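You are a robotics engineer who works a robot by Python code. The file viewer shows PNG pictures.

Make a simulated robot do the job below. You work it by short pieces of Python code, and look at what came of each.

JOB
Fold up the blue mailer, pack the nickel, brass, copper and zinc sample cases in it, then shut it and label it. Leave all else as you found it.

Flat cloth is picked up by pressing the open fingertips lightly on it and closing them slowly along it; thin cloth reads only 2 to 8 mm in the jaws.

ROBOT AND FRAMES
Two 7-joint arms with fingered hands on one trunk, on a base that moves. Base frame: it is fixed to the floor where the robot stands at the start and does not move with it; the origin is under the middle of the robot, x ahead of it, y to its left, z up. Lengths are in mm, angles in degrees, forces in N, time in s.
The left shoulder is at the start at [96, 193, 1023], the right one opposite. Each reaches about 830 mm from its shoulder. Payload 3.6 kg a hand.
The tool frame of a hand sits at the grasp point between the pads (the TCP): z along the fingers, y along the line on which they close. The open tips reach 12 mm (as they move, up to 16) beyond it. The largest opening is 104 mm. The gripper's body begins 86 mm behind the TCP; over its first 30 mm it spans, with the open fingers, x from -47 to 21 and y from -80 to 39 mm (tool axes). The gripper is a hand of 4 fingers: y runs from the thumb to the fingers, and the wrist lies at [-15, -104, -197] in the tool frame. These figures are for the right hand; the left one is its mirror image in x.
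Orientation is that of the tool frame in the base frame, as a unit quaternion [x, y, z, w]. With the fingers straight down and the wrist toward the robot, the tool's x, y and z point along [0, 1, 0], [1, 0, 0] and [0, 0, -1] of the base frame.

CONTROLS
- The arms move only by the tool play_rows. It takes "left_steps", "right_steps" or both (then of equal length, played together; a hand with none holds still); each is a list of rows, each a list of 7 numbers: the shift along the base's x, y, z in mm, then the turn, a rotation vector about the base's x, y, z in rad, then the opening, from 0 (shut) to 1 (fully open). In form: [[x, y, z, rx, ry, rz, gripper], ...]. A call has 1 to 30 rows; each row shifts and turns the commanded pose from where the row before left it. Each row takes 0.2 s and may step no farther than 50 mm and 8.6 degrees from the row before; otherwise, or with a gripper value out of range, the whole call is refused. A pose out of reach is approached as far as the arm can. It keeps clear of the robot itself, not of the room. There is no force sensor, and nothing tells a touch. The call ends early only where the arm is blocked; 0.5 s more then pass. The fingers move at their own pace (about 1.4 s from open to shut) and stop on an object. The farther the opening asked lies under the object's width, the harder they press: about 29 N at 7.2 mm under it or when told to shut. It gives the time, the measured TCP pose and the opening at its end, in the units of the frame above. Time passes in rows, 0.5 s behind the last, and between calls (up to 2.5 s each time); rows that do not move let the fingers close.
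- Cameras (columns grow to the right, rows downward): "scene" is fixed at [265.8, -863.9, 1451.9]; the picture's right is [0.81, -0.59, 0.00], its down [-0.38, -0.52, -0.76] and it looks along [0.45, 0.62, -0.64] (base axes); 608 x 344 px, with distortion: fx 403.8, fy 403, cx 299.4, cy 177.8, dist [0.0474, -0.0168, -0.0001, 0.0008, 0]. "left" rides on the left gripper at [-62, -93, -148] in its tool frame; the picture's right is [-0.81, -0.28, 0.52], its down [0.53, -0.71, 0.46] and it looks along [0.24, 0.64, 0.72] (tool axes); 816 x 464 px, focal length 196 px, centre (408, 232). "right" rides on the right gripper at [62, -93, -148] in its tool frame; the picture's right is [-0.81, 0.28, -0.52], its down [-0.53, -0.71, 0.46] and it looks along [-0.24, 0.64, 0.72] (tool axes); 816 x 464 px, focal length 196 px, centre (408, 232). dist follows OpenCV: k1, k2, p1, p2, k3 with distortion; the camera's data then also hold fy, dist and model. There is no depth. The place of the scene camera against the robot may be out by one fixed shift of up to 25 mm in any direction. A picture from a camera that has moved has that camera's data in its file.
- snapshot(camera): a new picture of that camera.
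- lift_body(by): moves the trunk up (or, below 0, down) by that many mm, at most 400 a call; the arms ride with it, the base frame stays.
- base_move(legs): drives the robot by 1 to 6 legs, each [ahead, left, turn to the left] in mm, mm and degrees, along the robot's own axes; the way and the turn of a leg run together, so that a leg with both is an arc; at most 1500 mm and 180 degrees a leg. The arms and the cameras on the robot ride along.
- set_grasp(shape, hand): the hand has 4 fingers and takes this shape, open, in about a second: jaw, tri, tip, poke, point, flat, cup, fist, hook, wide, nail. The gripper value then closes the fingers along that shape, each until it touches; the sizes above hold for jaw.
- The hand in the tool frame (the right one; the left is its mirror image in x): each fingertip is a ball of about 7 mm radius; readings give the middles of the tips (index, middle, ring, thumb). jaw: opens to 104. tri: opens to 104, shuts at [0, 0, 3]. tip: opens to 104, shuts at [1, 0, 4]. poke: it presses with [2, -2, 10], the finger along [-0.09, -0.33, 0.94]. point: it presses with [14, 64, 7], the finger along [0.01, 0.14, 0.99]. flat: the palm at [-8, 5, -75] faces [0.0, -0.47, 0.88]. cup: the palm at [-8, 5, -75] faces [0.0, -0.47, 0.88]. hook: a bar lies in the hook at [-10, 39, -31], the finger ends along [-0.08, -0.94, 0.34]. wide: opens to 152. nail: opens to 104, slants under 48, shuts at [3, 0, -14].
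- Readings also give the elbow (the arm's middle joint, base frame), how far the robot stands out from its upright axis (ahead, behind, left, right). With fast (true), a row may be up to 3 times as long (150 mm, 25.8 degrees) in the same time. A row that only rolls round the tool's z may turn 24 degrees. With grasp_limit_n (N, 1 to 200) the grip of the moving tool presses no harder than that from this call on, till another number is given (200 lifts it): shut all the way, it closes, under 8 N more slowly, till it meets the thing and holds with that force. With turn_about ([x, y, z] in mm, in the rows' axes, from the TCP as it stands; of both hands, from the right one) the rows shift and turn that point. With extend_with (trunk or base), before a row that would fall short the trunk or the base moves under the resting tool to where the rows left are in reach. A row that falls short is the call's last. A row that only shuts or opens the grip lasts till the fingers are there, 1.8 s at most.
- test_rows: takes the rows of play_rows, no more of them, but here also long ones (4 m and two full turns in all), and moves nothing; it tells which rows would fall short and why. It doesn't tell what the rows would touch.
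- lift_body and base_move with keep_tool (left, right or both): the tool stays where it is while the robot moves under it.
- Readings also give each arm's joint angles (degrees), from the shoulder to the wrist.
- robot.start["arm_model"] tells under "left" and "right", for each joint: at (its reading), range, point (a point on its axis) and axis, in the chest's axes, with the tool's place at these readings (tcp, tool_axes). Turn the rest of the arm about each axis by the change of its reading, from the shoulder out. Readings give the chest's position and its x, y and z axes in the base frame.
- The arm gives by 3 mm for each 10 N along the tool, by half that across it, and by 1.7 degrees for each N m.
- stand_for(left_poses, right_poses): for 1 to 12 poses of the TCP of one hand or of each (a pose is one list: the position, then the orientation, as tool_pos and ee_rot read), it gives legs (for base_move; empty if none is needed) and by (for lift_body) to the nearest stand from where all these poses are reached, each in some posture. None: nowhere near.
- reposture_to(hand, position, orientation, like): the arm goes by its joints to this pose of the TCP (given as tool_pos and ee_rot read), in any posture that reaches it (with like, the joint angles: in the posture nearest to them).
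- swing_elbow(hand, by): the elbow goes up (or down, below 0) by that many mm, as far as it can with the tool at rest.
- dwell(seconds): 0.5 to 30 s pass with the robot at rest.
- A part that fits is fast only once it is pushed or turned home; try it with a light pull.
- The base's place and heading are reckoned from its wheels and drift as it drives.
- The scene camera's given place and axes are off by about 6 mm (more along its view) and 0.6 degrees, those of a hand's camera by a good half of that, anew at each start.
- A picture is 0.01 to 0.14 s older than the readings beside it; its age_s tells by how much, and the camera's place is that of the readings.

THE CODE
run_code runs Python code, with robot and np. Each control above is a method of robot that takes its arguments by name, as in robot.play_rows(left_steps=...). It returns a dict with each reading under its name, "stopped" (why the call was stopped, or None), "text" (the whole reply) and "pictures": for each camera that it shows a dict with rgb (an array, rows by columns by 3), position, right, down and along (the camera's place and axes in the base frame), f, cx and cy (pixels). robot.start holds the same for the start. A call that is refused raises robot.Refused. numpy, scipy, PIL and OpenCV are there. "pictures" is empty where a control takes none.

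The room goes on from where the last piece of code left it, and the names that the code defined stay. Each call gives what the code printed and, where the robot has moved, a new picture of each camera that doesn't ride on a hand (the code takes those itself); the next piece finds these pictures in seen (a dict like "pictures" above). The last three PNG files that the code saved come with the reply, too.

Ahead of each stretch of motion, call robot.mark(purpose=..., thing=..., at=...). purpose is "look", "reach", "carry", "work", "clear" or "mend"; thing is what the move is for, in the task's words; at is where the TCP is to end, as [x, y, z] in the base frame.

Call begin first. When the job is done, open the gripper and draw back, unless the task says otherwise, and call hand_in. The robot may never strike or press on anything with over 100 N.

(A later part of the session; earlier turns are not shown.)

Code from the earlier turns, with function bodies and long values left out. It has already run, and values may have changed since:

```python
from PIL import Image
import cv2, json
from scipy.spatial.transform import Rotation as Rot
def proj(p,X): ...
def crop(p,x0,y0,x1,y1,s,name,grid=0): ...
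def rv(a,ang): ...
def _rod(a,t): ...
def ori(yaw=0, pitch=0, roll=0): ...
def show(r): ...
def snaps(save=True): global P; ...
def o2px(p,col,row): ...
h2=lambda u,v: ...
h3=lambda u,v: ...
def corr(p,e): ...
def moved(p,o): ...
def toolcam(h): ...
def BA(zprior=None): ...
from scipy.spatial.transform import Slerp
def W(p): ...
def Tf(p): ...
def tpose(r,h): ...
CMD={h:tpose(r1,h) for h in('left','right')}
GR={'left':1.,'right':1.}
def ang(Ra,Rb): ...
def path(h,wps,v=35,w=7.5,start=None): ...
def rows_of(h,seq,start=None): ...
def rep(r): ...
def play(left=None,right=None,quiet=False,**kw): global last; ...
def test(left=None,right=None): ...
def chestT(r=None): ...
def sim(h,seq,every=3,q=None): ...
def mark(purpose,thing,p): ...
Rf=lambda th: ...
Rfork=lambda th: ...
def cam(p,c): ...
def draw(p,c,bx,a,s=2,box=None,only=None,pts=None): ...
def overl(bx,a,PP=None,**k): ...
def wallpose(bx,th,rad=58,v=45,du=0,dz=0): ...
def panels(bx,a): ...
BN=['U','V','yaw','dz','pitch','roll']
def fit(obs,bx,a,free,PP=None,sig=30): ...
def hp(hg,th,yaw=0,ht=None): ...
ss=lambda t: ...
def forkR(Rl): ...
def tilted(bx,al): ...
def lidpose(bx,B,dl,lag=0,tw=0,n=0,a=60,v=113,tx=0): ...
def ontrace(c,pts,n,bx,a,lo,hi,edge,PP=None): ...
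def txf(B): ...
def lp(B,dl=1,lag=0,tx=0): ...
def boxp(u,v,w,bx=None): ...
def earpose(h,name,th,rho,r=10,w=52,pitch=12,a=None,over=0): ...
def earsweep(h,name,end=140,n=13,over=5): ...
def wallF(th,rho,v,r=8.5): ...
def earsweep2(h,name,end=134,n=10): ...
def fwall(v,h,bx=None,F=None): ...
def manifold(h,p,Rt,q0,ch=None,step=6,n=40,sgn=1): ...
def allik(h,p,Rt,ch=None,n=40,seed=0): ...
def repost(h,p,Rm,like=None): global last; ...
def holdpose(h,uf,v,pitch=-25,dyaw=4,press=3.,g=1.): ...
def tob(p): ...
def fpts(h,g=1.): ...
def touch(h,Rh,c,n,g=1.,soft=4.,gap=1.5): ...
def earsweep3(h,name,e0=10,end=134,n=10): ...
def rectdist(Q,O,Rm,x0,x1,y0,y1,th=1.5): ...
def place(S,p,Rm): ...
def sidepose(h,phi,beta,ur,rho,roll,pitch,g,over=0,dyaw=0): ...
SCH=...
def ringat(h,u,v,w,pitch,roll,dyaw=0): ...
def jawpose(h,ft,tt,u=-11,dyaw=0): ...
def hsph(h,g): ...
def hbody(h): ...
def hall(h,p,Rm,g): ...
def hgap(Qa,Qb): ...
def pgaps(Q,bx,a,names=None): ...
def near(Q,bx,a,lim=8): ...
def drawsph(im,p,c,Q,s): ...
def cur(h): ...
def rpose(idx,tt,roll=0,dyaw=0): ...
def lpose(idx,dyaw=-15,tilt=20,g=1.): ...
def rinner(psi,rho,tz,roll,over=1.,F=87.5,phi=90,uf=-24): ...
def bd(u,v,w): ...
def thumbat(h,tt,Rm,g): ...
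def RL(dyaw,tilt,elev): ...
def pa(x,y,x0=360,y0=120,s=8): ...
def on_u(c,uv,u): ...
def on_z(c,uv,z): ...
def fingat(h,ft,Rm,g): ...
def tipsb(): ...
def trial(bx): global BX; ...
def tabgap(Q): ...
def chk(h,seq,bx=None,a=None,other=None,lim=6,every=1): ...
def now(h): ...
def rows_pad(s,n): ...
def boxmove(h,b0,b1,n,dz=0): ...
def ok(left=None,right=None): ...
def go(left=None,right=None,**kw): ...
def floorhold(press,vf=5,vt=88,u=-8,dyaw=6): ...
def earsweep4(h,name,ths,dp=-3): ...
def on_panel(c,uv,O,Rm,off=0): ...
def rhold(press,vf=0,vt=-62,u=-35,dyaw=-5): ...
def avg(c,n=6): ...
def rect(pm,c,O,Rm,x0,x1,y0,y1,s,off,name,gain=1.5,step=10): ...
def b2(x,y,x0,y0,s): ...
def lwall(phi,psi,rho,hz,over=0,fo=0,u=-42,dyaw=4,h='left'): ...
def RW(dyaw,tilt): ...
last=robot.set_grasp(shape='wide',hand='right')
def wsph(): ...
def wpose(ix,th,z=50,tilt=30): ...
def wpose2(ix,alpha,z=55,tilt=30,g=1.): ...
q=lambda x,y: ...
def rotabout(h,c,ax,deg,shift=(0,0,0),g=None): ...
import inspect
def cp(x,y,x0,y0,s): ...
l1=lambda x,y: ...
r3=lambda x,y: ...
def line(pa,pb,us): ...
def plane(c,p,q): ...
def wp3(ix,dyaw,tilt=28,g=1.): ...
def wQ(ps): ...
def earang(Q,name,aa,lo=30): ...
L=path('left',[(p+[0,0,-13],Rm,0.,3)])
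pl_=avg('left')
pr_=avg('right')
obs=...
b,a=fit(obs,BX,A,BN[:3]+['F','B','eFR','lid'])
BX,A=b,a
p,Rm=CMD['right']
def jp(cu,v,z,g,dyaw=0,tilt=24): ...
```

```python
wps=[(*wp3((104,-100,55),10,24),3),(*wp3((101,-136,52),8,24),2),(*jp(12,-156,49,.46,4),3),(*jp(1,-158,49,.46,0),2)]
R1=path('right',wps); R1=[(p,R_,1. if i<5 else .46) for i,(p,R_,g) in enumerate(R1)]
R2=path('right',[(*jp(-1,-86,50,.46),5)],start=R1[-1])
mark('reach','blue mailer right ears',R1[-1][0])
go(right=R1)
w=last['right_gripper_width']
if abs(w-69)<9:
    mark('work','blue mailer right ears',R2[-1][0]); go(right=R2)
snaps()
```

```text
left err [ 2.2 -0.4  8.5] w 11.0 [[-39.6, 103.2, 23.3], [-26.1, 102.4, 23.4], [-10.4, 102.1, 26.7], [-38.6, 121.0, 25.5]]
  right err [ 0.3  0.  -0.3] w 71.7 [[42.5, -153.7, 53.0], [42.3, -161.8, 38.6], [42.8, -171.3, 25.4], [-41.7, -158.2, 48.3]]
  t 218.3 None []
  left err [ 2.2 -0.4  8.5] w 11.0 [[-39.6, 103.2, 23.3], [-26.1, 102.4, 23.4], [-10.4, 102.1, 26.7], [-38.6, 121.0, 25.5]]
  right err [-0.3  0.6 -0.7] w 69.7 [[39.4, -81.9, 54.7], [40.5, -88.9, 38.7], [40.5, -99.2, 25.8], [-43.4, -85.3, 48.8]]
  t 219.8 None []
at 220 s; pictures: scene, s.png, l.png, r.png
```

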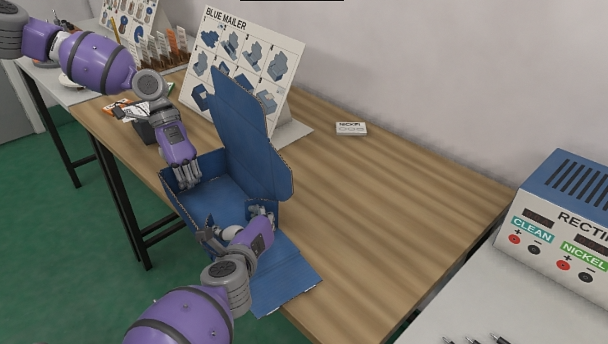

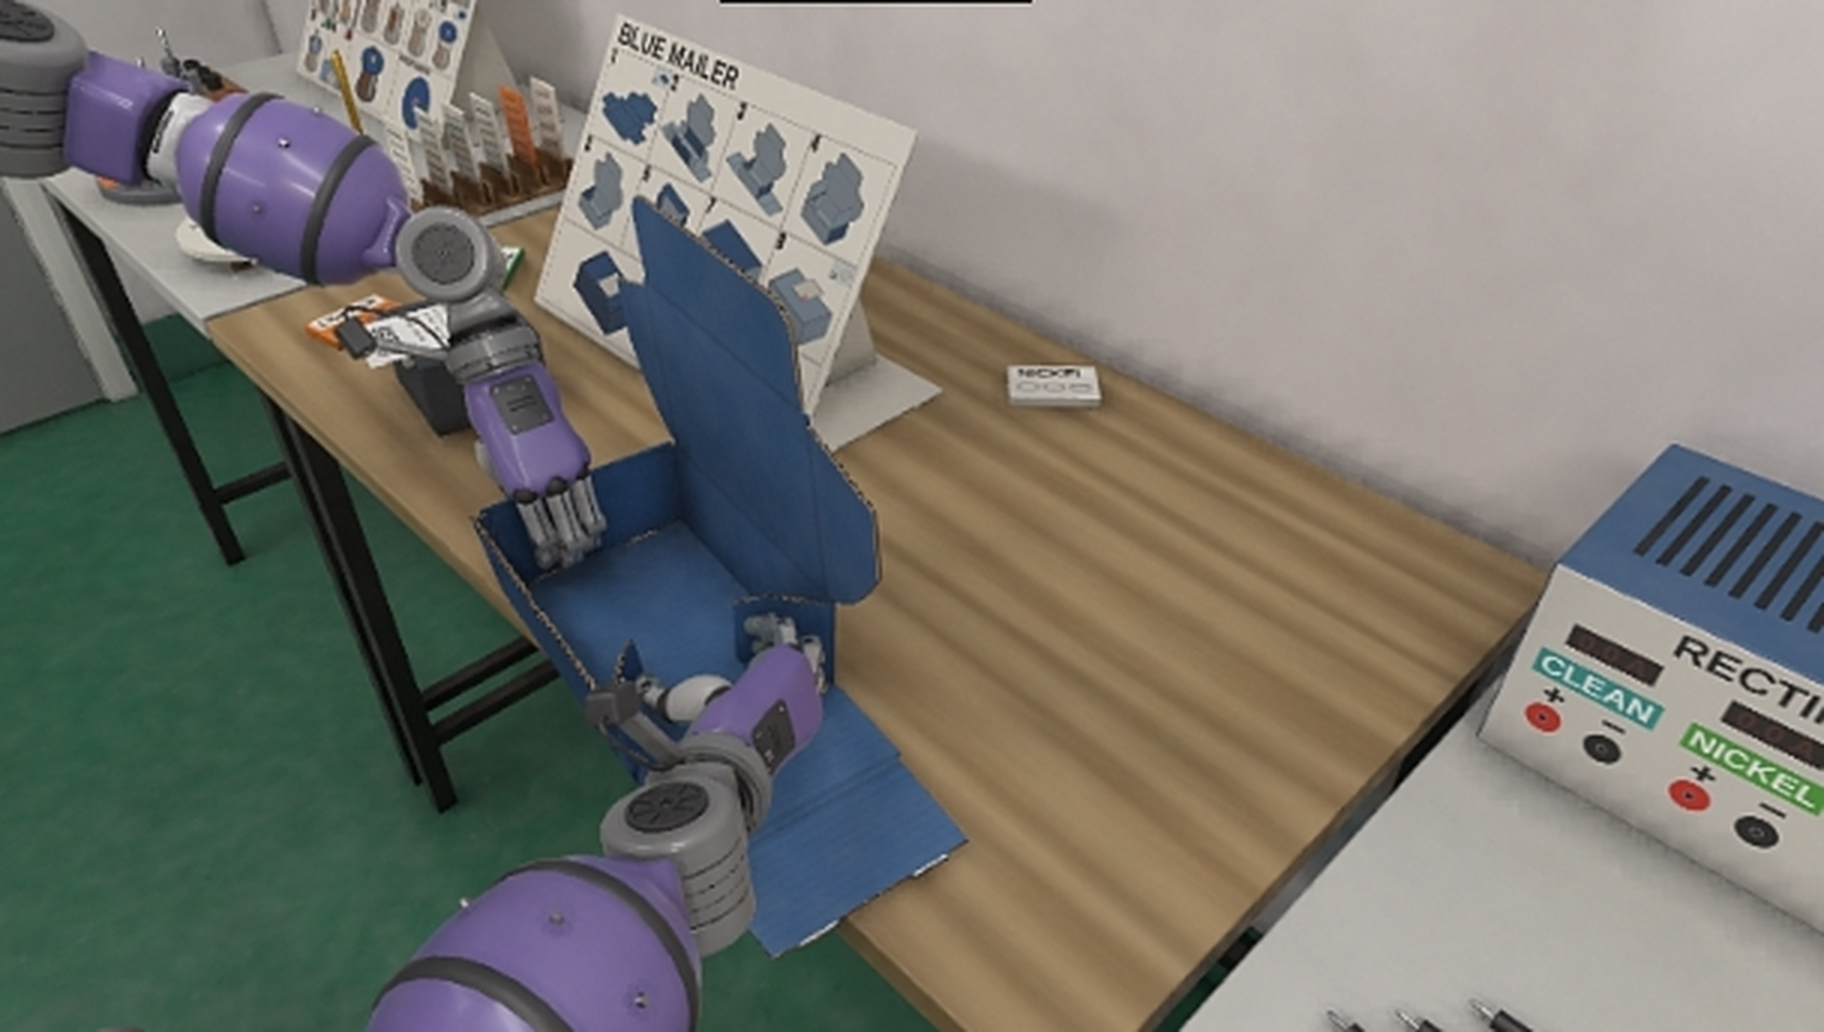

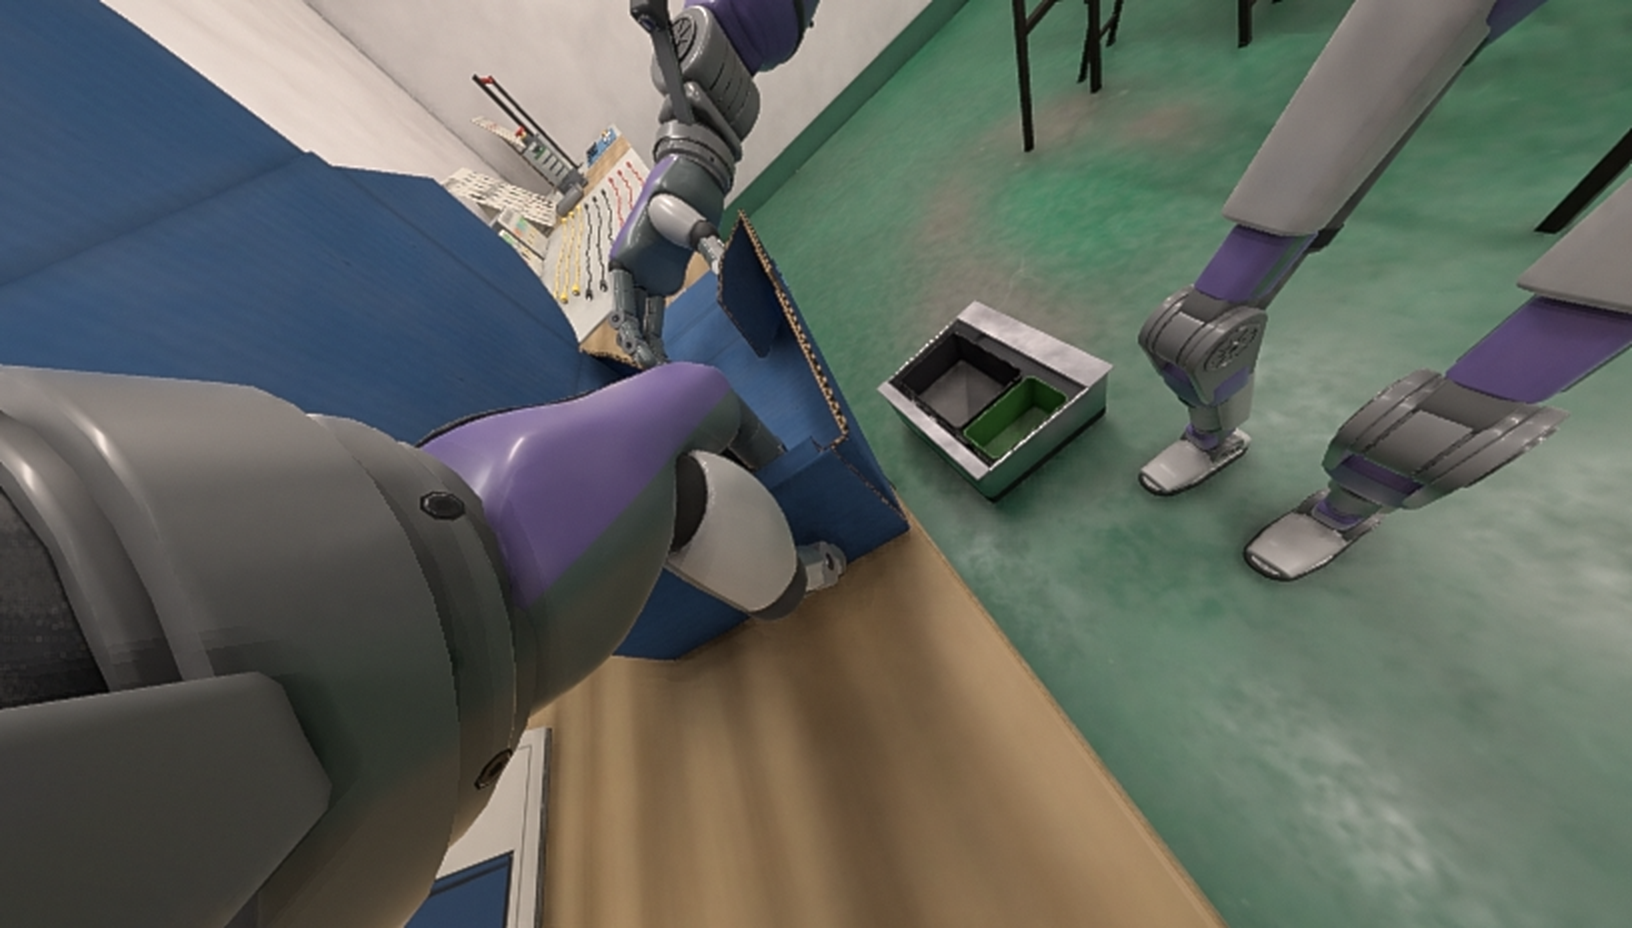

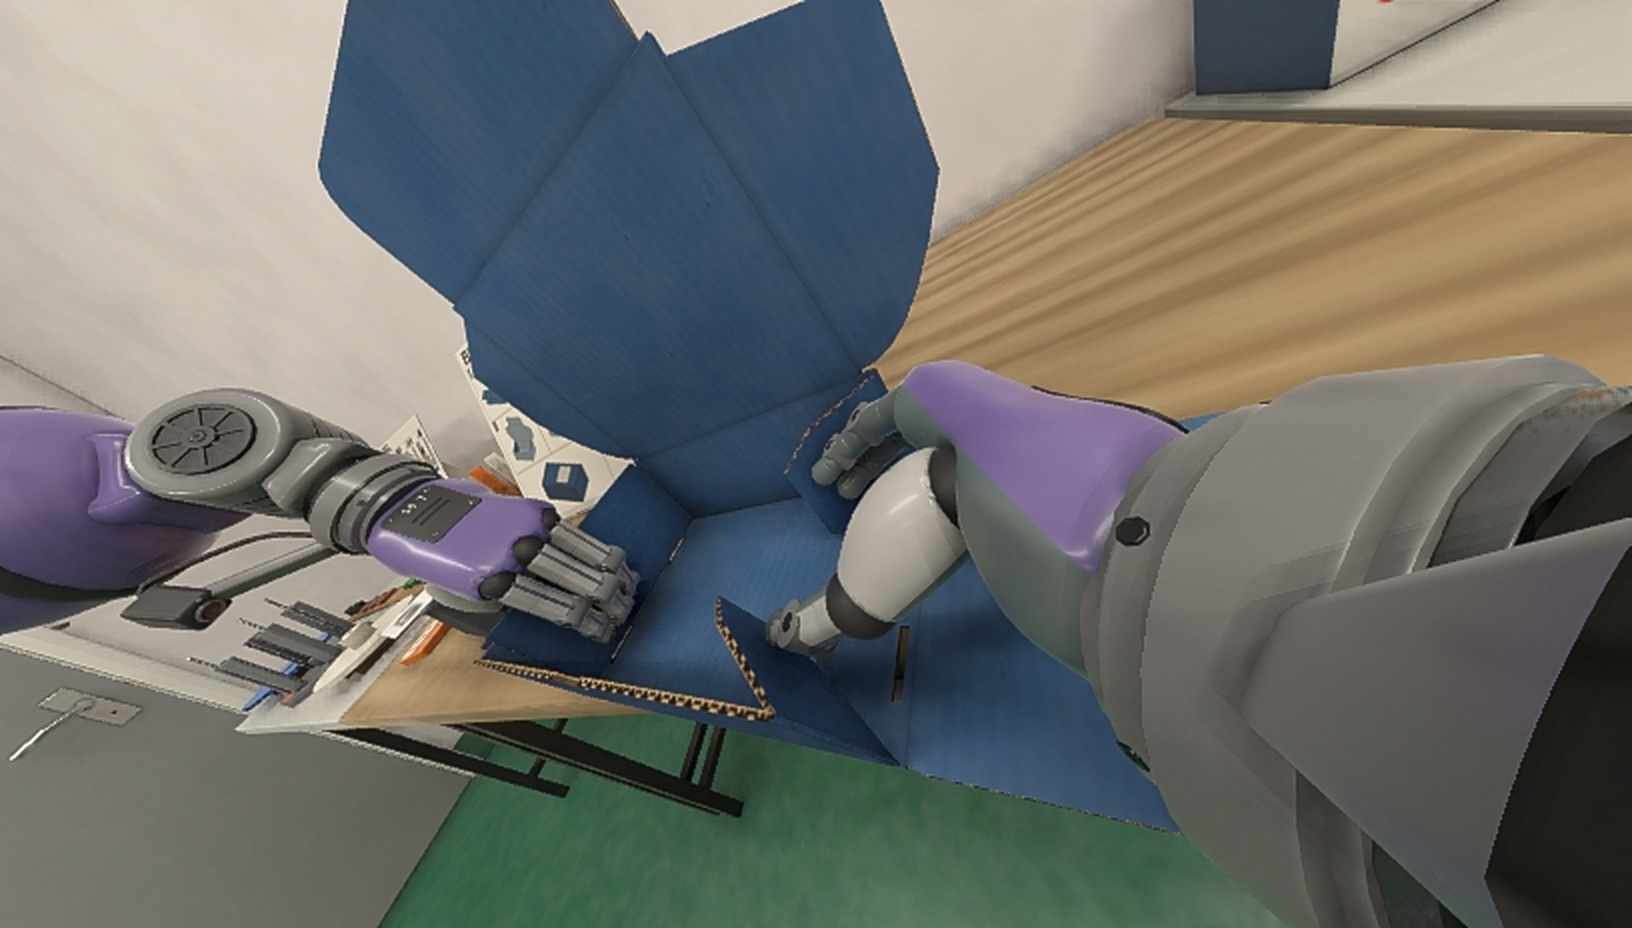

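```python
A.update(eFR=138,eBR=138,lid=5,B=88)
obs=[('left','oL',0,(910,529)),('left','oL',3,(673,659)),('right','base',0,(905,767)),('right','F',3,(772,718)),('right','F',2,(475,661)),
('scene','iR',2,(967,841)),('scene','iR',1,(775,958)),('right','lid',2,(453,305)),('right','lid',3,(649,32)),('right','B',3,(876,370)),('left','F',3,(742,212)),('left','F',2,(845,437)),('right','eFR',3,(719,598)),('right','eBR',3,(786,472)),('left','lid',3,(309,152)),('right','base',2,(690,519))]
b,a=fit(obs,BX,A,BN[:3]+['F','B','eFR','eBR','lid'])
BX,A=b,a; tipsb()
lp=tpose(last,'left'); QL=hall('left',*lp,.1)
for pitch in (25,35,45):
  for dy in (0,-12,-25):
    for uc in (30,40):
        Rm=ori(BX[2]+90+dy,pitch); ps=fingat('right',(uc,112,89.5),Rm,.2); Q=hall('right',*ps)
        print(pitch,dy,uc,near(Q,BX,A,10),'hand',round(hgap(Q,QL)),'tips',tob(Q[[17,35,53,67],:3]).round().tolist())
```

```text
fit [67.0, 44.6, -8.7, 1.5, 0.0, 0.0] {'F': 84.5, 'B': 86.2, 'lid': 8.7, 'oL': 90, 'wL': 0, 'eBL': 90, 'eFL': 90, 'sL': 80, 'iL': 100, 'eFR': 145.6, 'eBR': 139.1} res [2.2, 2.7, 0.9, 1.1, 0.4, 1.0, 1.3, 2.9, 4.0, 0.5, 4.1, 4.6, 0.6, 0.8, 2.4, 1.4]
  left err [ 2.2 -0.4  8.5] w 11.0 [[-40.5, 106.9, 23.3], [-27.1, 105.8, 23.4], [-11.4, 105.1, 26.7], [-39.2, 124.7, 25.5]]
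  right err [-0.3  0.6 -0.7] w 69.7 [[34.7, -79.8, 54.7], [35.7, -86.8, 38.7], [35.5, -97.1, 25.8], [-48.1, -81.5, 48.8]]
  t 219.8 None []
25 0 30 {'eBL': 5.5, 'oL': 1.9, 'sL': -0.7, 'iL': -0.7, 'lid': -7.8, 'tuck': -7.5, 'wR': -0.7} hand -3 tips [[13.0, 112.0, 90.0], [30.0, 112.0, 90.0], [47.0, 110.0, 93.0], [19.0, 79.0, 76.0]]
25 0 40 {'eBL': 4.7, 'oL': 1.9, 'sL': -0.7, 'iL': -0.7, 'lid': -17.8, 'tuck': -17.2, 'wL': 8.1, 'wR': -8.6} hand 7 tips [[23.0, 112.0, 90.0], [40.0, 112.0, 90.0], [57.0, 110.0, 93.0], [29.0, 79.0, 76.0]]
25 -12 30 {'eBL': 5.5, 'oL': 1.0, 'sL': -0.7, 'iL': -0.7} hand -2 tips [[13.0, 115.0, 90.0], [30.0, 112.0, 90.0], [46.0, 107.0, 93.0], [12.0, 82.0, 76.0]]
25 -12 40 {'eBL': 4.7, 'oL': 1.0, 'sL': -0.7, 'iL': -0.7, 'lid': 6.4, 'wL': 9.0} hand 8 tips [[23.0, 115.0, 90.0], [40.0, 112.0, 90.0], [56.0, 107.0, 93.0], [22.0, 82.0, 76.0]]
25 -25 30 {'eBL': 5.5, 'oL': 0.9, 'sL': -0.7, 'iL': -0.7} hand -4 tips [[15.0, 119.0, 90.0], [30.0, 112.0, 90.0], [45.0, 103.0, 93.0], [6.0, 86.0, 76.0]]
25 -25 40 {'eBL': 4.7, 'oL': 0.9, 'sL': -0.7, 'iL': -0.7, 'lid': 10.0, 'wL': 10.0} hand 4 tips [[25.0, 119.0, 90.0], [40.0, 112.0, 90.0], [55.0, 103.0, 93.0], [16.0, 86.0, 76.0]]
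35 0 30 {'eBL': 5.5, 'oL': 1.9, 'sL': -0.7, 'iL': -0.7, 'lid': -4.7, 'wR': -4.6} hand -2 tips [[13.0, 112.0, 90.0], [30.0, 112.0, 90.0], [47.0, 110.0, 93.0], [19.0, 81.0, 70.0]]
35 0 40 {'eBL': 4.7, 'oL': 1.9, 'sL': -0.7, 'iL': -0.7, 'lid': -14.7, 'tuck': 6.6, 'wL': 9.1, 'wR': -14.5} hand 8 tips [[23.0, 112.0, 90.0], [40.0, 112.0, 90.0], [57.0, 110.0, 93.0], [29.0, 81.0, 70.0]]
35 -12 30 {'eBL': 5.5, 'oL': 1.0, 'sL': -0.7, 'iL': -0.7} hand -3 tips [[13.0, 115.0, 90.0], [30.0, 112.0, 90.0], [46.0, 106.0, 93.0], [13.0, 84.0, 70.0]]
35 -12 40 {'eBL': 4.7, 'oL': 1.0, 'sL': -0.7, 'iL': -0.7, 'lid': 10.0} hand 7 tips [[23.0, 115.0, 90.0], [40.0, 112.0, 90.0], [56.0, 106.0, 93.0], [23.0, 84.0, 70.0]]
35 -25 30 {'eBL': 5.5, 'oL': 0.8, 'sL': -0.7, 'iL': -0.7} hand -4 tips [[14.0, 119.0, 90.0], [30.0, 112.0, 90.0], [44.0, 103.0, 93.0], [7.0, 89.0, 70.0]]
35 -25 40 {'eBL': 4.7, 'oL': 0.8, 'sL': -0.7, 'iL': -0.7} hand 4 tips [[24.0, 119.0, 90.0], [40.0, 112.0, 90.0], [54.0, 103.0, 93.0], [17.0, 89.0, 70.0]]
45 0 30 {'eBL': 5.5, 'oL': 1.9, 'sL': -0.7, 'iL': -0.7, 'lid': -1.8, 'wR': -1.5} hand -1 tips [[13.0, 112.0, 90.0], [30.0, 112.0, 90.0], [47.0, 109.0, 92.0], [19.0, 85.0, 65.0]]
45 0 40 {'eBL': 4.7, 'oL': 1.9, 'sL': -0.7, 'iL': -0.7, 'lid': -11.8, 'wR': -11.4} hand 9 tips [[23.0, 112.0, 90.0], [40.0, 112.0, 90.0], [57.0, 109.0, 92.0], [29.0, 85.0, 65.0]]
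45 -12 30 {'eBL': 5.5, 'oL': 0.9, 'sL': -0.7, 'iL': -0.7} hand -3 tips [[13.0, 115.0, 90.0], [30.0, 112.0, 90.0], [46.0, 106.0, 92.0], [14.0, 88.0, 65.0]]
45 -12 40 {'eBL': 4.7, 'oL': 0.9, 'sL': -0.7, 'iL': -0.7} hand 6 tips [[23.0, 115.0, 90.0], [40.0, 112.0, 90.0], [56.0, 106.0, 92.0], [24.0, 88.0, 65.0]]
45 -25 30 {'eBL': 5.5, 'oL': 0.8, 'sL': -0.7, 'iL': -0.7} hand -6 tips [[14.0, 119.0, 90.0], [30.0, 112.0, 90.0], [44.0, 102.0, 92.0], [9.0, 92.0, 65.0]]
45 -25 40 {'eBL': 4.7, 'oL': 0.8, 'sL': -0.7, 'iL': -0.7} hand 3 tips [[24.0, 119.0, 90.0], [40.0, 112.0, 90.0], [54.0, 102.0, 92.0], [19.0, 92.0, 65.0]]
at 220 s; pictures: none, as the robot has not moved
```

```python
_rows_of0=rows_of
GS={'left':1.,'right':104/152}
def rows_of(h,seq):
    r=_rows_of0(h,seq)
    return [list(x[:6])+[float(min(1,x[6]*GS[h]))] for x in r]
GR['right']=.46*152/104
Rp=ori(BX[2]+90-10,40); pre=fingat('right',(40,110.5,101),Rp,.2)
Rmid=Rot.from_matrix([RW(0,24),Rp]); S_=Slerp([0,1],Rmid); print(ang(RW(0,24),Rp))
wps=[(boxp(-6,-112,82),S_(.06).as_matrix(),.6,2),(boxp(-4,-105,122),S_(.25).as_matrix(),.5,3),(boxp(12,-10,128),S_(.65).as_matrix(),.3,5),(pre[0]+bd(-4,-22,10),S_(.95).as_matrix(),.2,4),(*pre,2)]
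Rr=path('right',wps)
aa=dict(A,eFR=90,eBR=90)
chk('right',Rr,a=aa,other=(*lp,.1),lim=8); print(len(Rr),ok(right=Rr))
```

```text
87.3197510712699
    right 0 {'eFR': -7.4, 'eBR': -8.9}
    right 1 {'eFR': -5.8, 'eBR': -8.6}
    right 2 {'eFR': 5.4, 'eBR': -2.7}
    right 6 {'wR': 7.6}
    right 7 {'lid': 5.0}
    right 8 {'lid': 3.3}
    right 9 {'lid': 2.8}
    right 10 {'lid': 3.3}
    right 11 {'lid': 4.9}
    right 12 {'lid': 6.9, 'hand': np.float64(13.7)}
    right 13 {'hand': np.float64(8.4)}
    right 14 {'hand': np.float64(8.9)}
    right 15 {'hand': np.float64(7.8)}
16 True
at 220 s; pictures: scene
```

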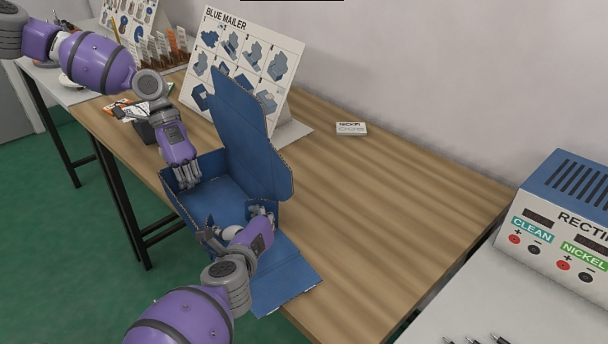

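```python
def rows_of(h,seq,start=None):
    return [list(x[:6])+[float(min(1,x[6]*GS[h]))] for x in _rows_of0(h,seq,start)]
wps=[(boxp(-7,-114,82),S_(.06).as_matrix(),.6,2),(boxp(-12,-105,122),S_(.25).as_matrix(),.5,3),(boxp(-2,-10,128),S_(.65).as_matrix(),.3,5),(pre[0]+bd(-6,-26,10),S_(.95).as_matrix(),.2,4),(*pre,2)]
Rr=path('right',wps); chk('right',Rr[3:],a=aa,other=(*lp,.1),lim=6)
mark('reach','blue mailer left spine',pre[0])
go(right=Rr); snaps(False); A.update(eFR=80,eBR=78); overl(BX,A)
```

```text
right 9 {'hand': np.float64(12.4)}
    right 10 {'hand': np.float64(6.7)}
    right 11 {'hand': np.float64(8.4)}
    right 12 {'hand': np.float64(7.8)}
  left err [ 2.3 -0.5  8.3] w 11.0 [[-40.4, 106.8, 23.1], [-27.0, 105.7, 23.2], [-11.3, 105.0, 26.5], [-39.1, 124.6, 25.3]]
  right err [-1.   0.1 -1.3] w 18.2 [[22.0, 112.6, 98.9], [39.5, 109.6, 99.1], [53.3, 105.9, 103.0], [23.8, 87.9, 81.6]]
  t 223.5 None []
at 224 s; pictures: scene, s.png, l.png, r.png
```

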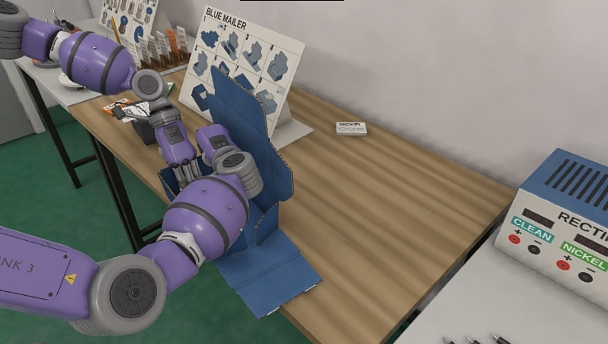

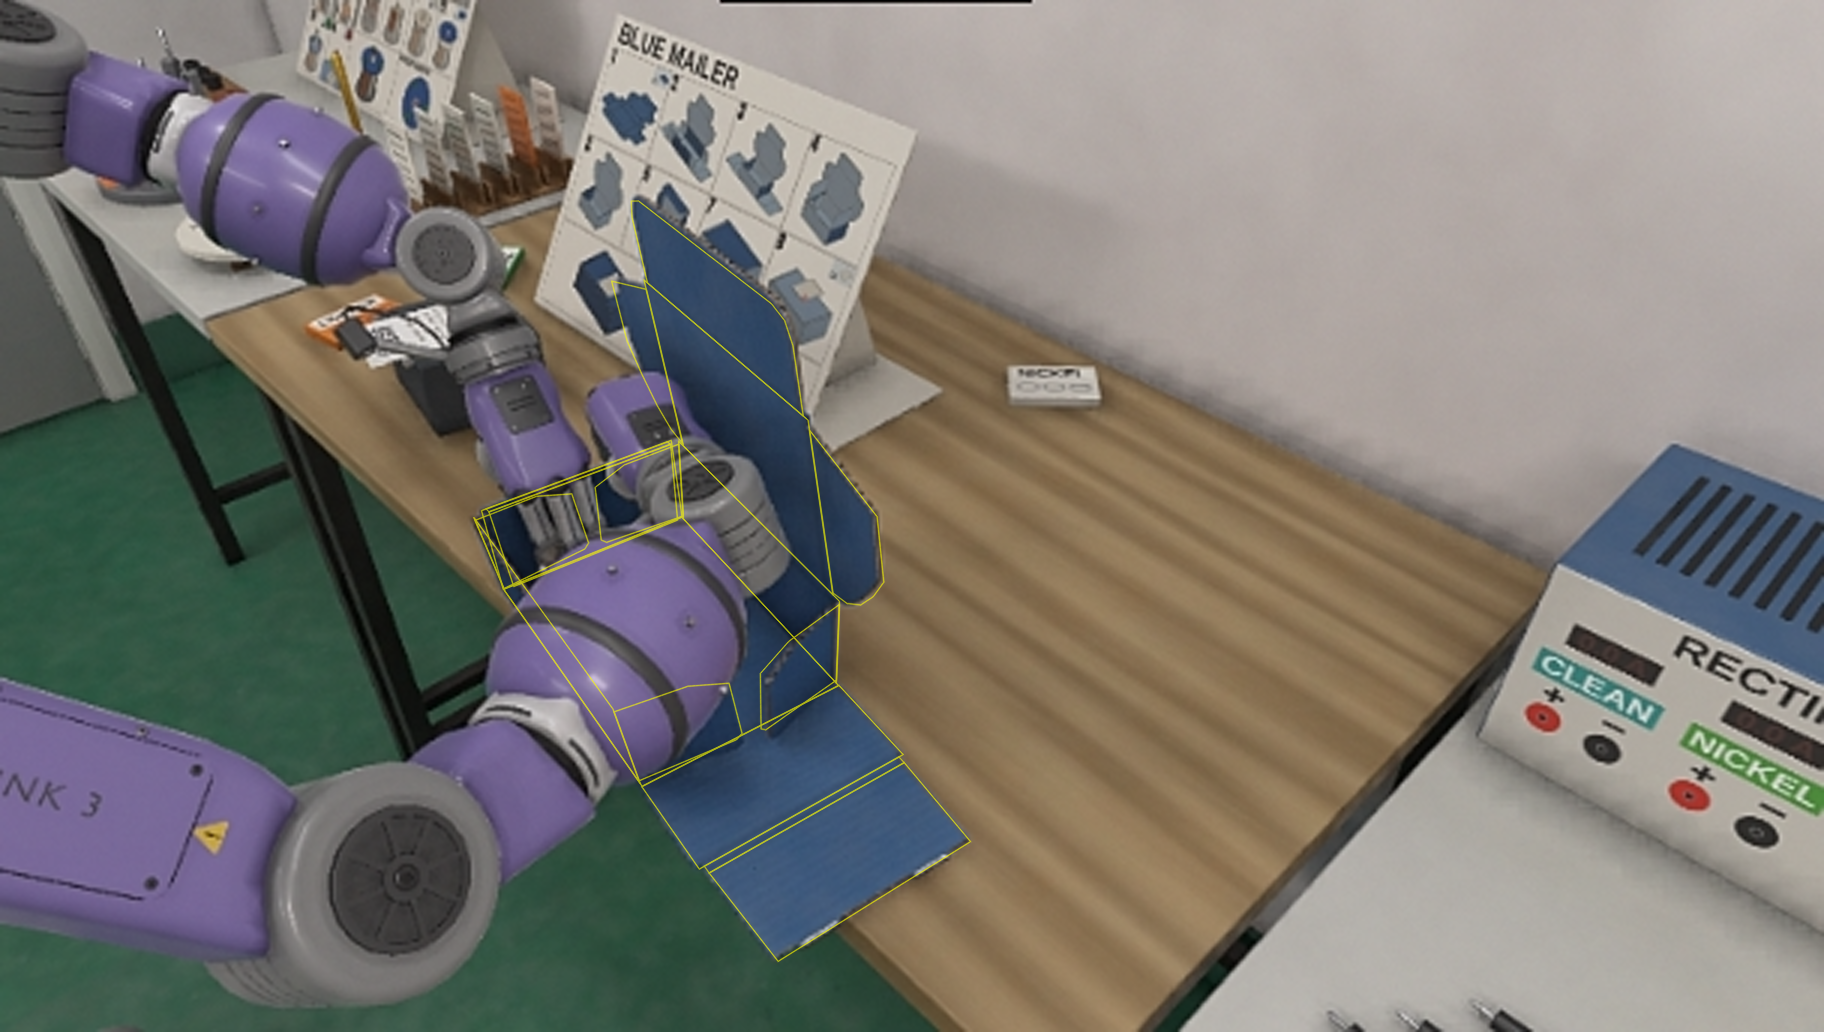

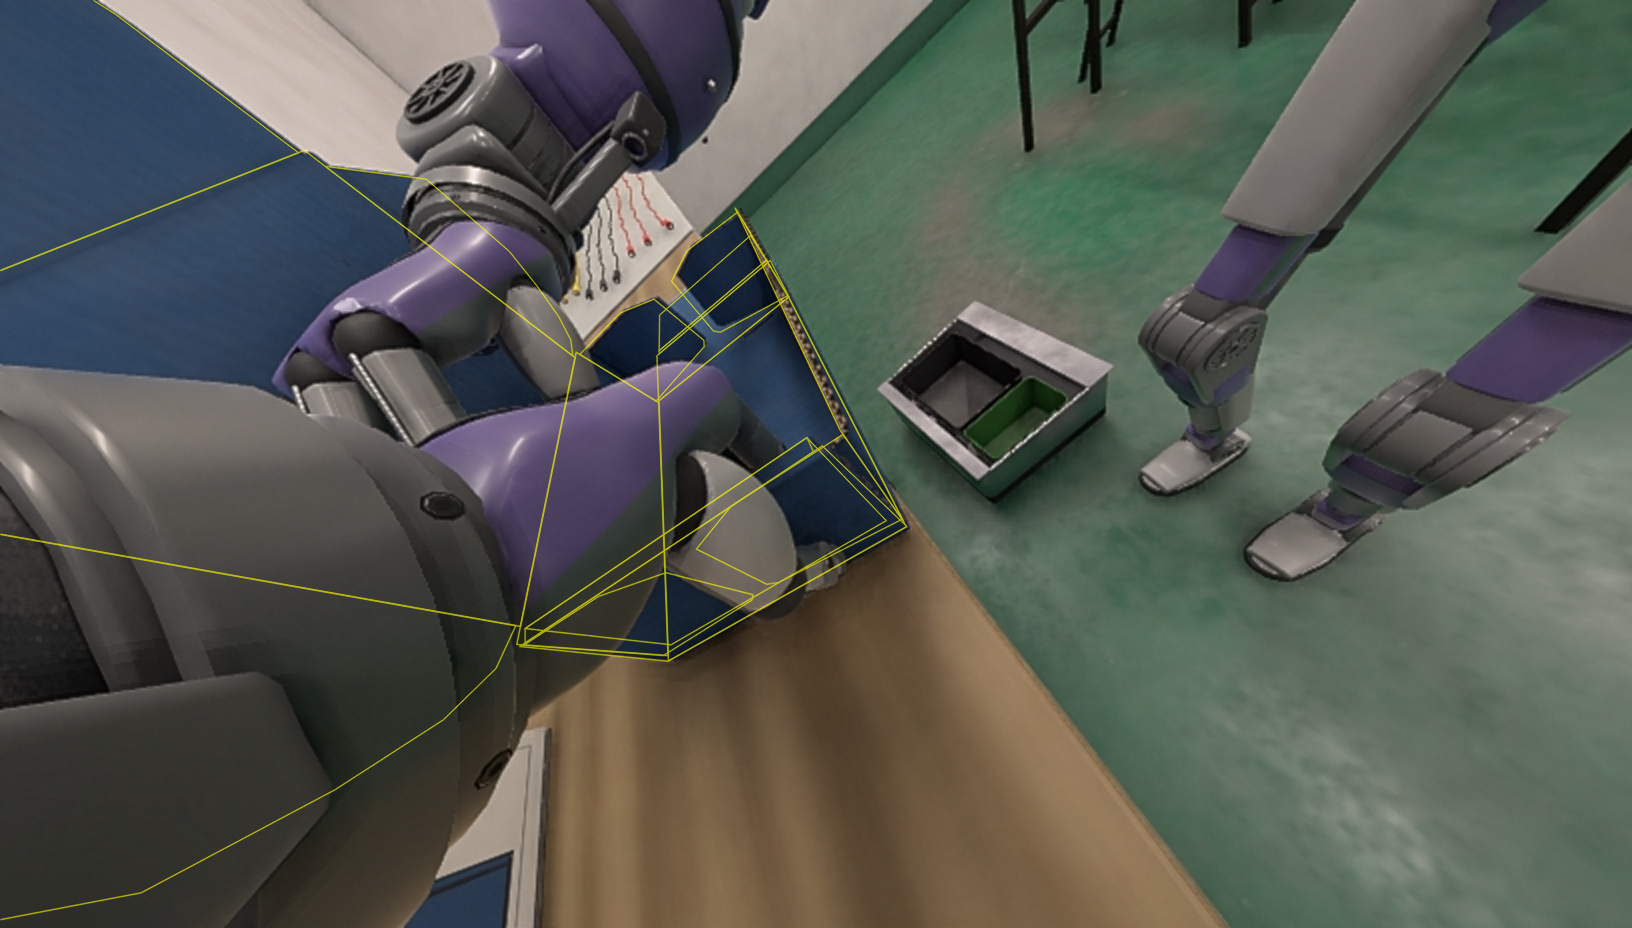

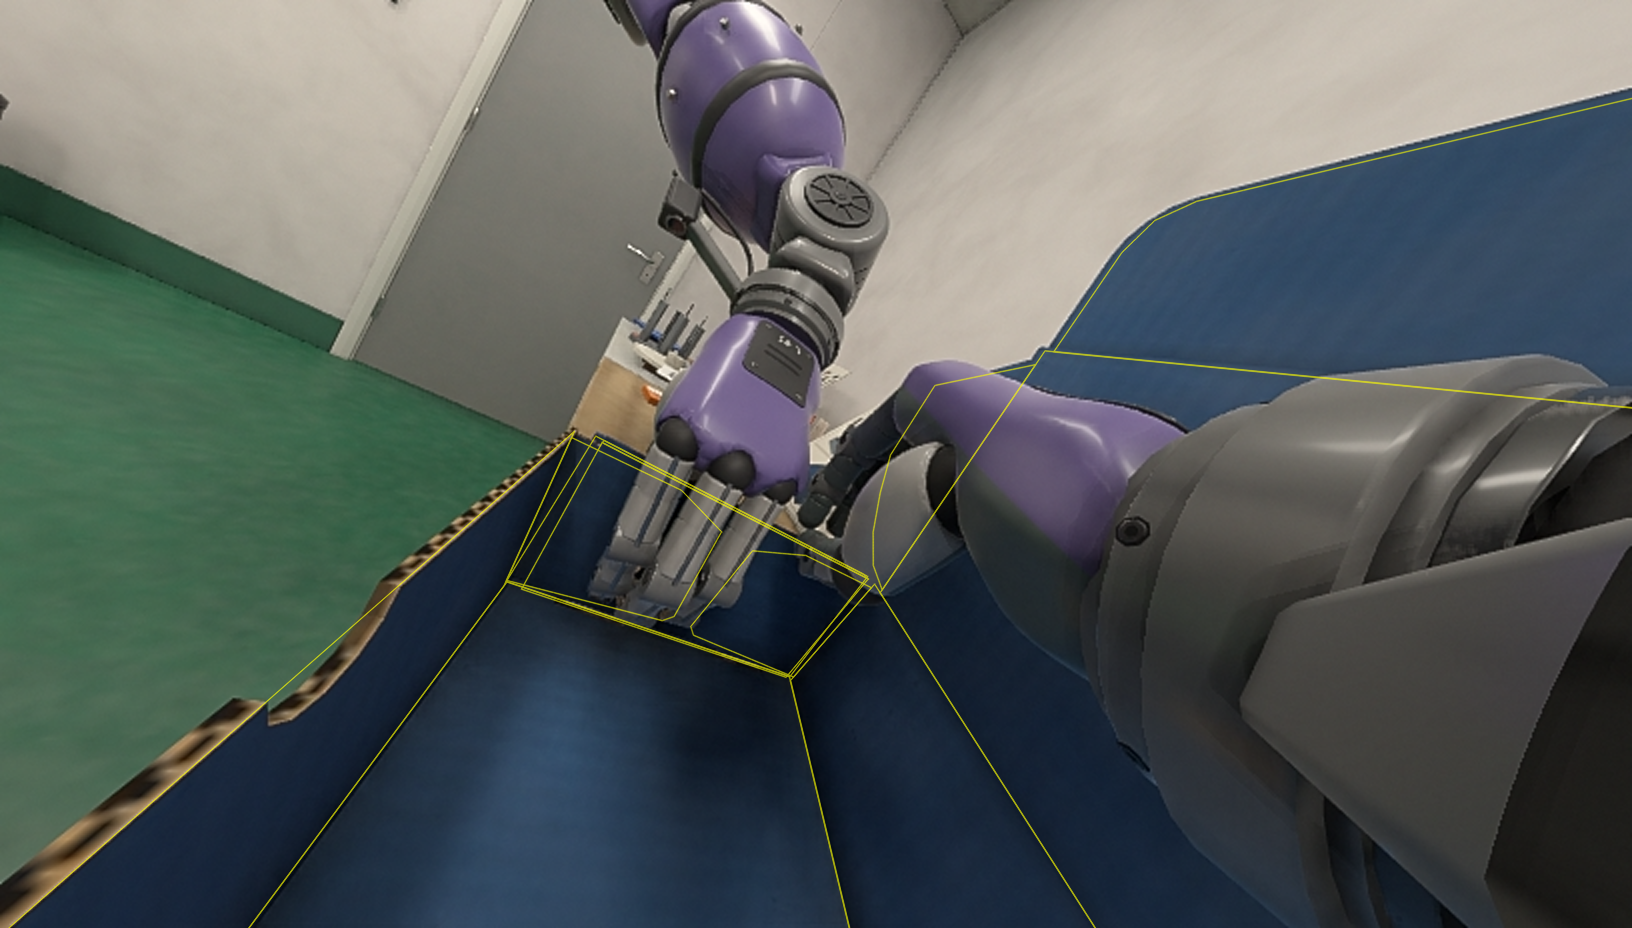

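```python
def bright(p,x0,y0,x1,y1,s,gain=2.2):
    im=cv2.resize(p['rgb'][y0:y1,x0:x1].astype(np.float32),None,fx=s,fy=s,interpolation=cv2.INTER_CUBIC); return np.clip(im*gain,0,255).astype(np.uint8)
b0=avg('right',10); l0=avg('left',6)
c1=fingat('right',(41,112.8,92),Rp,.2); c2=fingat('right',(41,112.8,74),Rp,.2)
Rr=path('right',[(*c1,1),(*c2,4)])
mark('work','blue mailer left spine',c2[0])
go(right=Rr)
b1=avg('right',10); l1_=avg('left',6)
Image.fromarray(np.vstack([bright(b0,280,240,450,350,6),bright(b1,280,240,450,350,6)])).save('c1.png')
Image.fromarray(np.hstack([bright(l0,385,205,440,250,12,1.6),bright(l1_,385,205,440,250,12,1.6)])).save('c2.png')
```

```text
left err [ 2.1 -0.4  8.1] w 11.0 [[-40.6, 106.9, 22.9], [-27.2, 105.8, 23.0], [-11.5, 105.1, 26.3], [-39.1, 123.9, 24.6]]
  right err [-1.2  0.1 11. ] w 21.7 [[23.5, 118.7, 86.9], [40.4, 115.3, 86.5], [55.8, 107.5, 89.1], [23.8, 87.2, 62.3]]
  t 225.0 None []
at 225 s; pictures: scene, c1.png, c2.png
```

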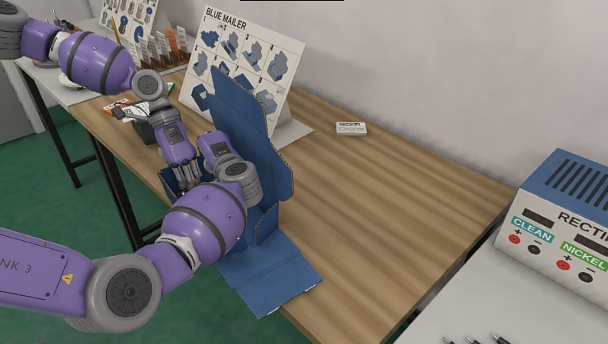

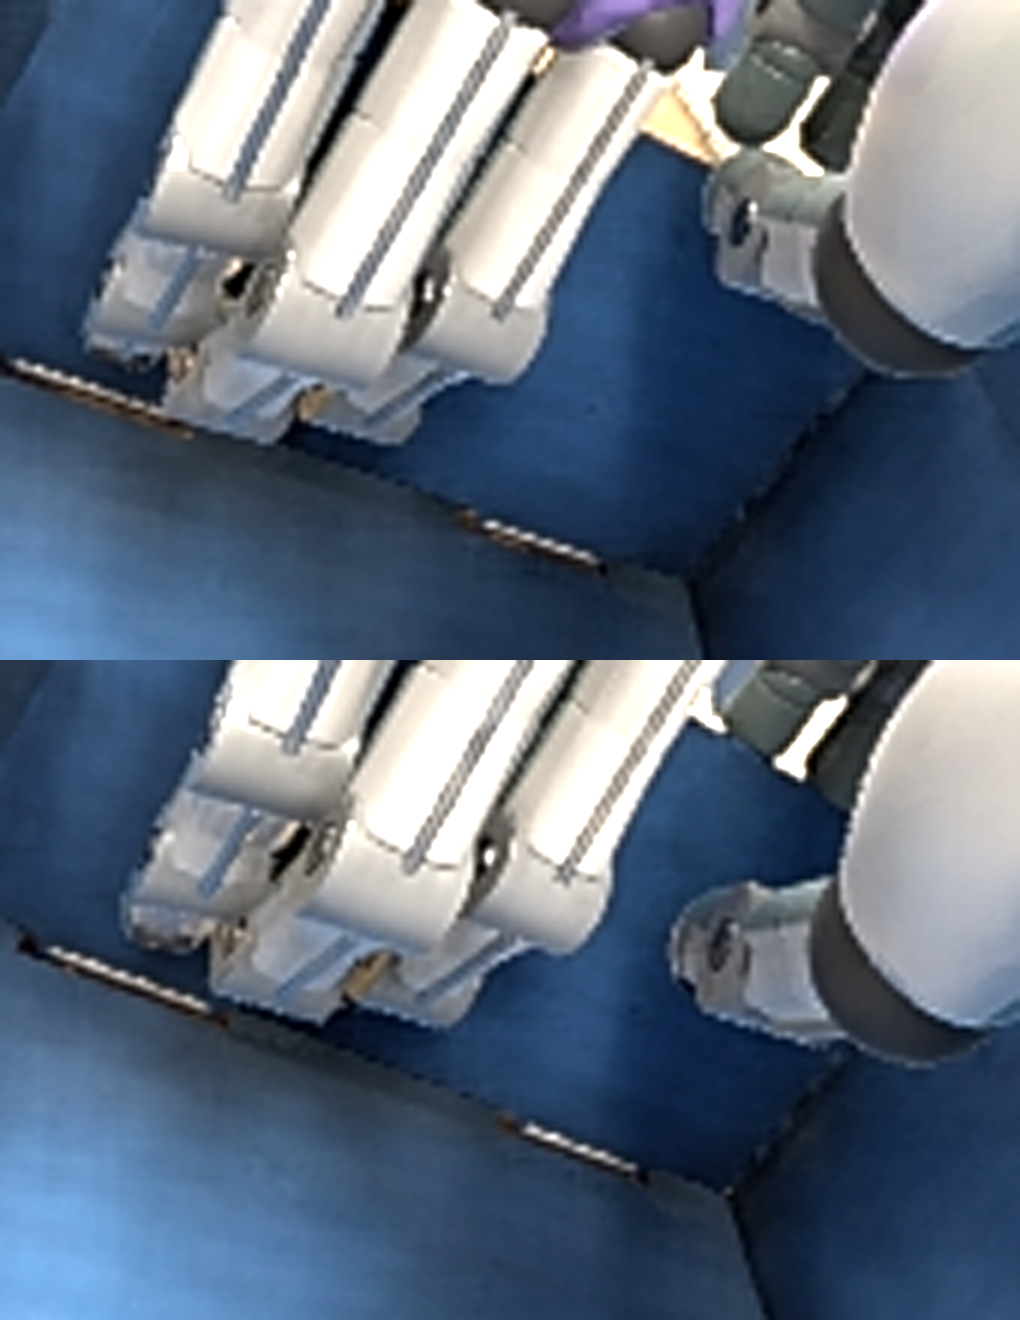

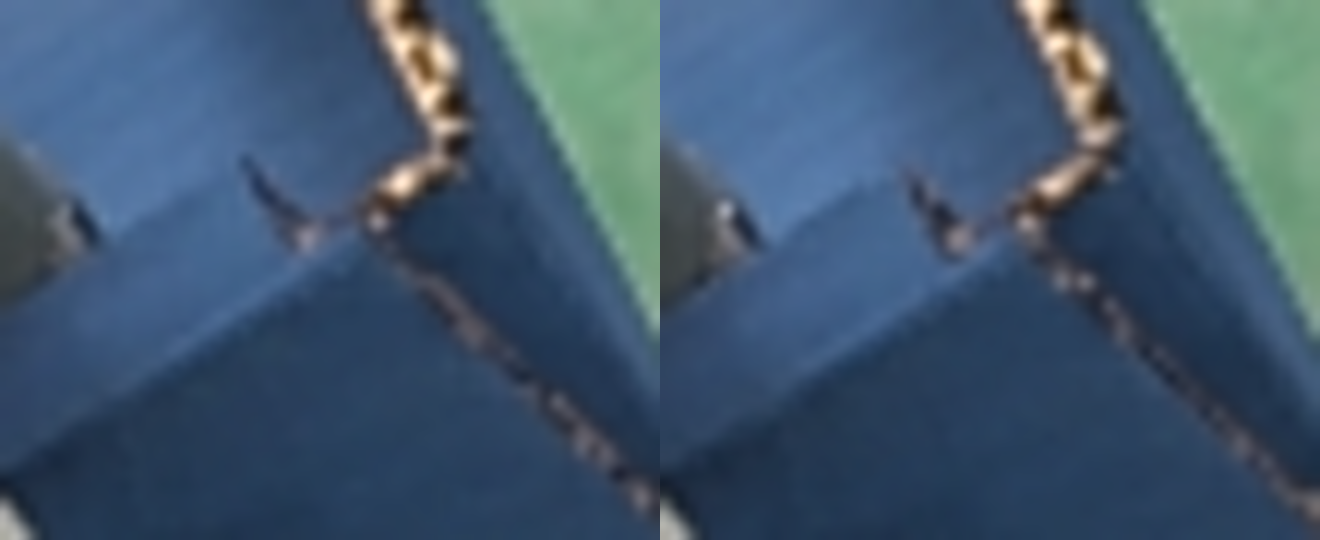

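```python
from scipy.ndimage import map_coordinates
def rect_v(p,c,v,u0,u1,z0,z1,s=10,gain=2.5):
    q=cam(p,c); U,Z=np.meshgrid(np.arange(u0,u1,1/s),np.arange(z1,z0,-1/s))
    X=boxp(0,0,0)+np.stack([U,np.full_like(U,v),Z],-1).reshape(-1,3)@rv([0,0,1],BX[2]).T
    uv=proj(q,X); im=np.stack([map_coordinates(p['rgb'][...,k].astype(float),[uv[:,1],uv[:,0]],order=3,mode='nearest') for k in range(3)],-1).reshape(*U.shape,3)
    return im
i0=rect_v(b0,'right',110.5,-80,80,-6,16); i1=rect_v(b1,'right',110.5,-80,80,-6,16)
Image.fromarray(np.clip(np.vstack([i0,i1])*2.6,0,255).astype(np.uint8)).save('c1.png')
print(tob(cam(b1,'right')['position']))
zs=np.arange(16,-6,-.1)
import matplotlib
```

```text
[-64.89899497 -55.34327191 127.07850225]
Traceback (most recent call last):
  File "code174", line 12, in <module>
    import matplotlib
ModuleNotFoundError: No module named 'matplotlib'
at 225 s; pictures: c1.png
```

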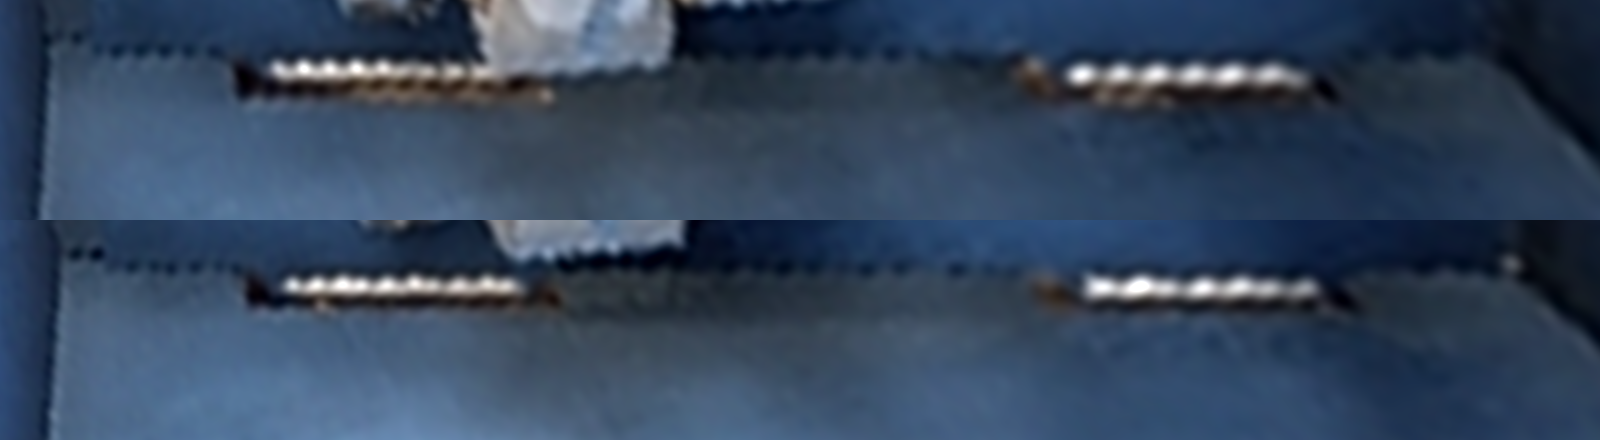

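```python
print(SCH)
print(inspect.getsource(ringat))
A.update(sL=90,iL=90,eFR=80,eBR=76,oR=0,sR=0,iR=0)
for u_,v_ in((-70,-276),(-54,-246),(-73,-201),(-77,-118),(-40,-260),(-30,-270)): print((u_,v_),boxp(u_,v_,0).round())
import glob,os
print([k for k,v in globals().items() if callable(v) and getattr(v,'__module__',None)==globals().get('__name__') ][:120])
```

```text
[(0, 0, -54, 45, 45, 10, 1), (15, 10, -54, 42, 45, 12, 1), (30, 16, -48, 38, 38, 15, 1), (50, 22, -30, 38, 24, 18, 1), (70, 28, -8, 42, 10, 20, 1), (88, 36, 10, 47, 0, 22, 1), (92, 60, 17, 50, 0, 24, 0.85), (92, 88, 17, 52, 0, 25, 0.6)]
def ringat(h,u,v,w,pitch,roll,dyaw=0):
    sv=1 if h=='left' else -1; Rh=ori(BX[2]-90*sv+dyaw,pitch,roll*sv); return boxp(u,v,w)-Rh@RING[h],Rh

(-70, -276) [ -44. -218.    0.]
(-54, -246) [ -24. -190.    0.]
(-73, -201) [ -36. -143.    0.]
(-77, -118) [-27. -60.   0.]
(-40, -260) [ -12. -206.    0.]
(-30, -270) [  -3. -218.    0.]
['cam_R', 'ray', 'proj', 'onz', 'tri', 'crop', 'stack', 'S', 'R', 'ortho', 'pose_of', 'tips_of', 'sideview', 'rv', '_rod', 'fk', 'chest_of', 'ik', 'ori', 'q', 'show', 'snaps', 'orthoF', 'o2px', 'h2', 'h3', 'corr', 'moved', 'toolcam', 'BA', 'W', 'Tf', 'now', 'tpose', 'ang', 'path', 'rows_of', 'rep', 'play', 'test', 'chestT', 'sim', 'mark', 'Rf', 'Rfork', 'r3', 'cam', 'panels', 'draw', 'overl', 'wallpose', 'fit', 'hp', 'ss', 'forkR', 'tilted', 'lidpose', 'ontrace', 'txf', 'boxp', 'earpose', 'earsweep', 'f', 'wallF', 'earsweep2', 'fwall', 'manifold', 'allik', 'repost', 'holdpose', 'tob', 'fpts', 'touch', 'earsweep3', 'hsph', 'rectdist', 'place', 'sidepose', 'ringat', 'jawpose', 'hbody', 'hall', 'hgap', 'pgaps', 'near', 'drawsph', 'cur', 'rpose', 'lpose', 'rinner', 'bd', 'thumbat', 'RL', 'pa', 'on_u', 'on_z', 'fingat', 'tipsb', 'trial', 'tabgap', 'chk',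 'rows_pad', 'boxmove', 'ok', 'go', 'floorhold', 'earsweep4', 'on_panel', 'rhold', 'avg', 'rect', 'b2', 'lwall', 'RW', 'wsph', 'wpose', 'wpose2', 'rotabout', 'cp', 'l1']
at 225 s; pictures: none, as the robot has not moved
```

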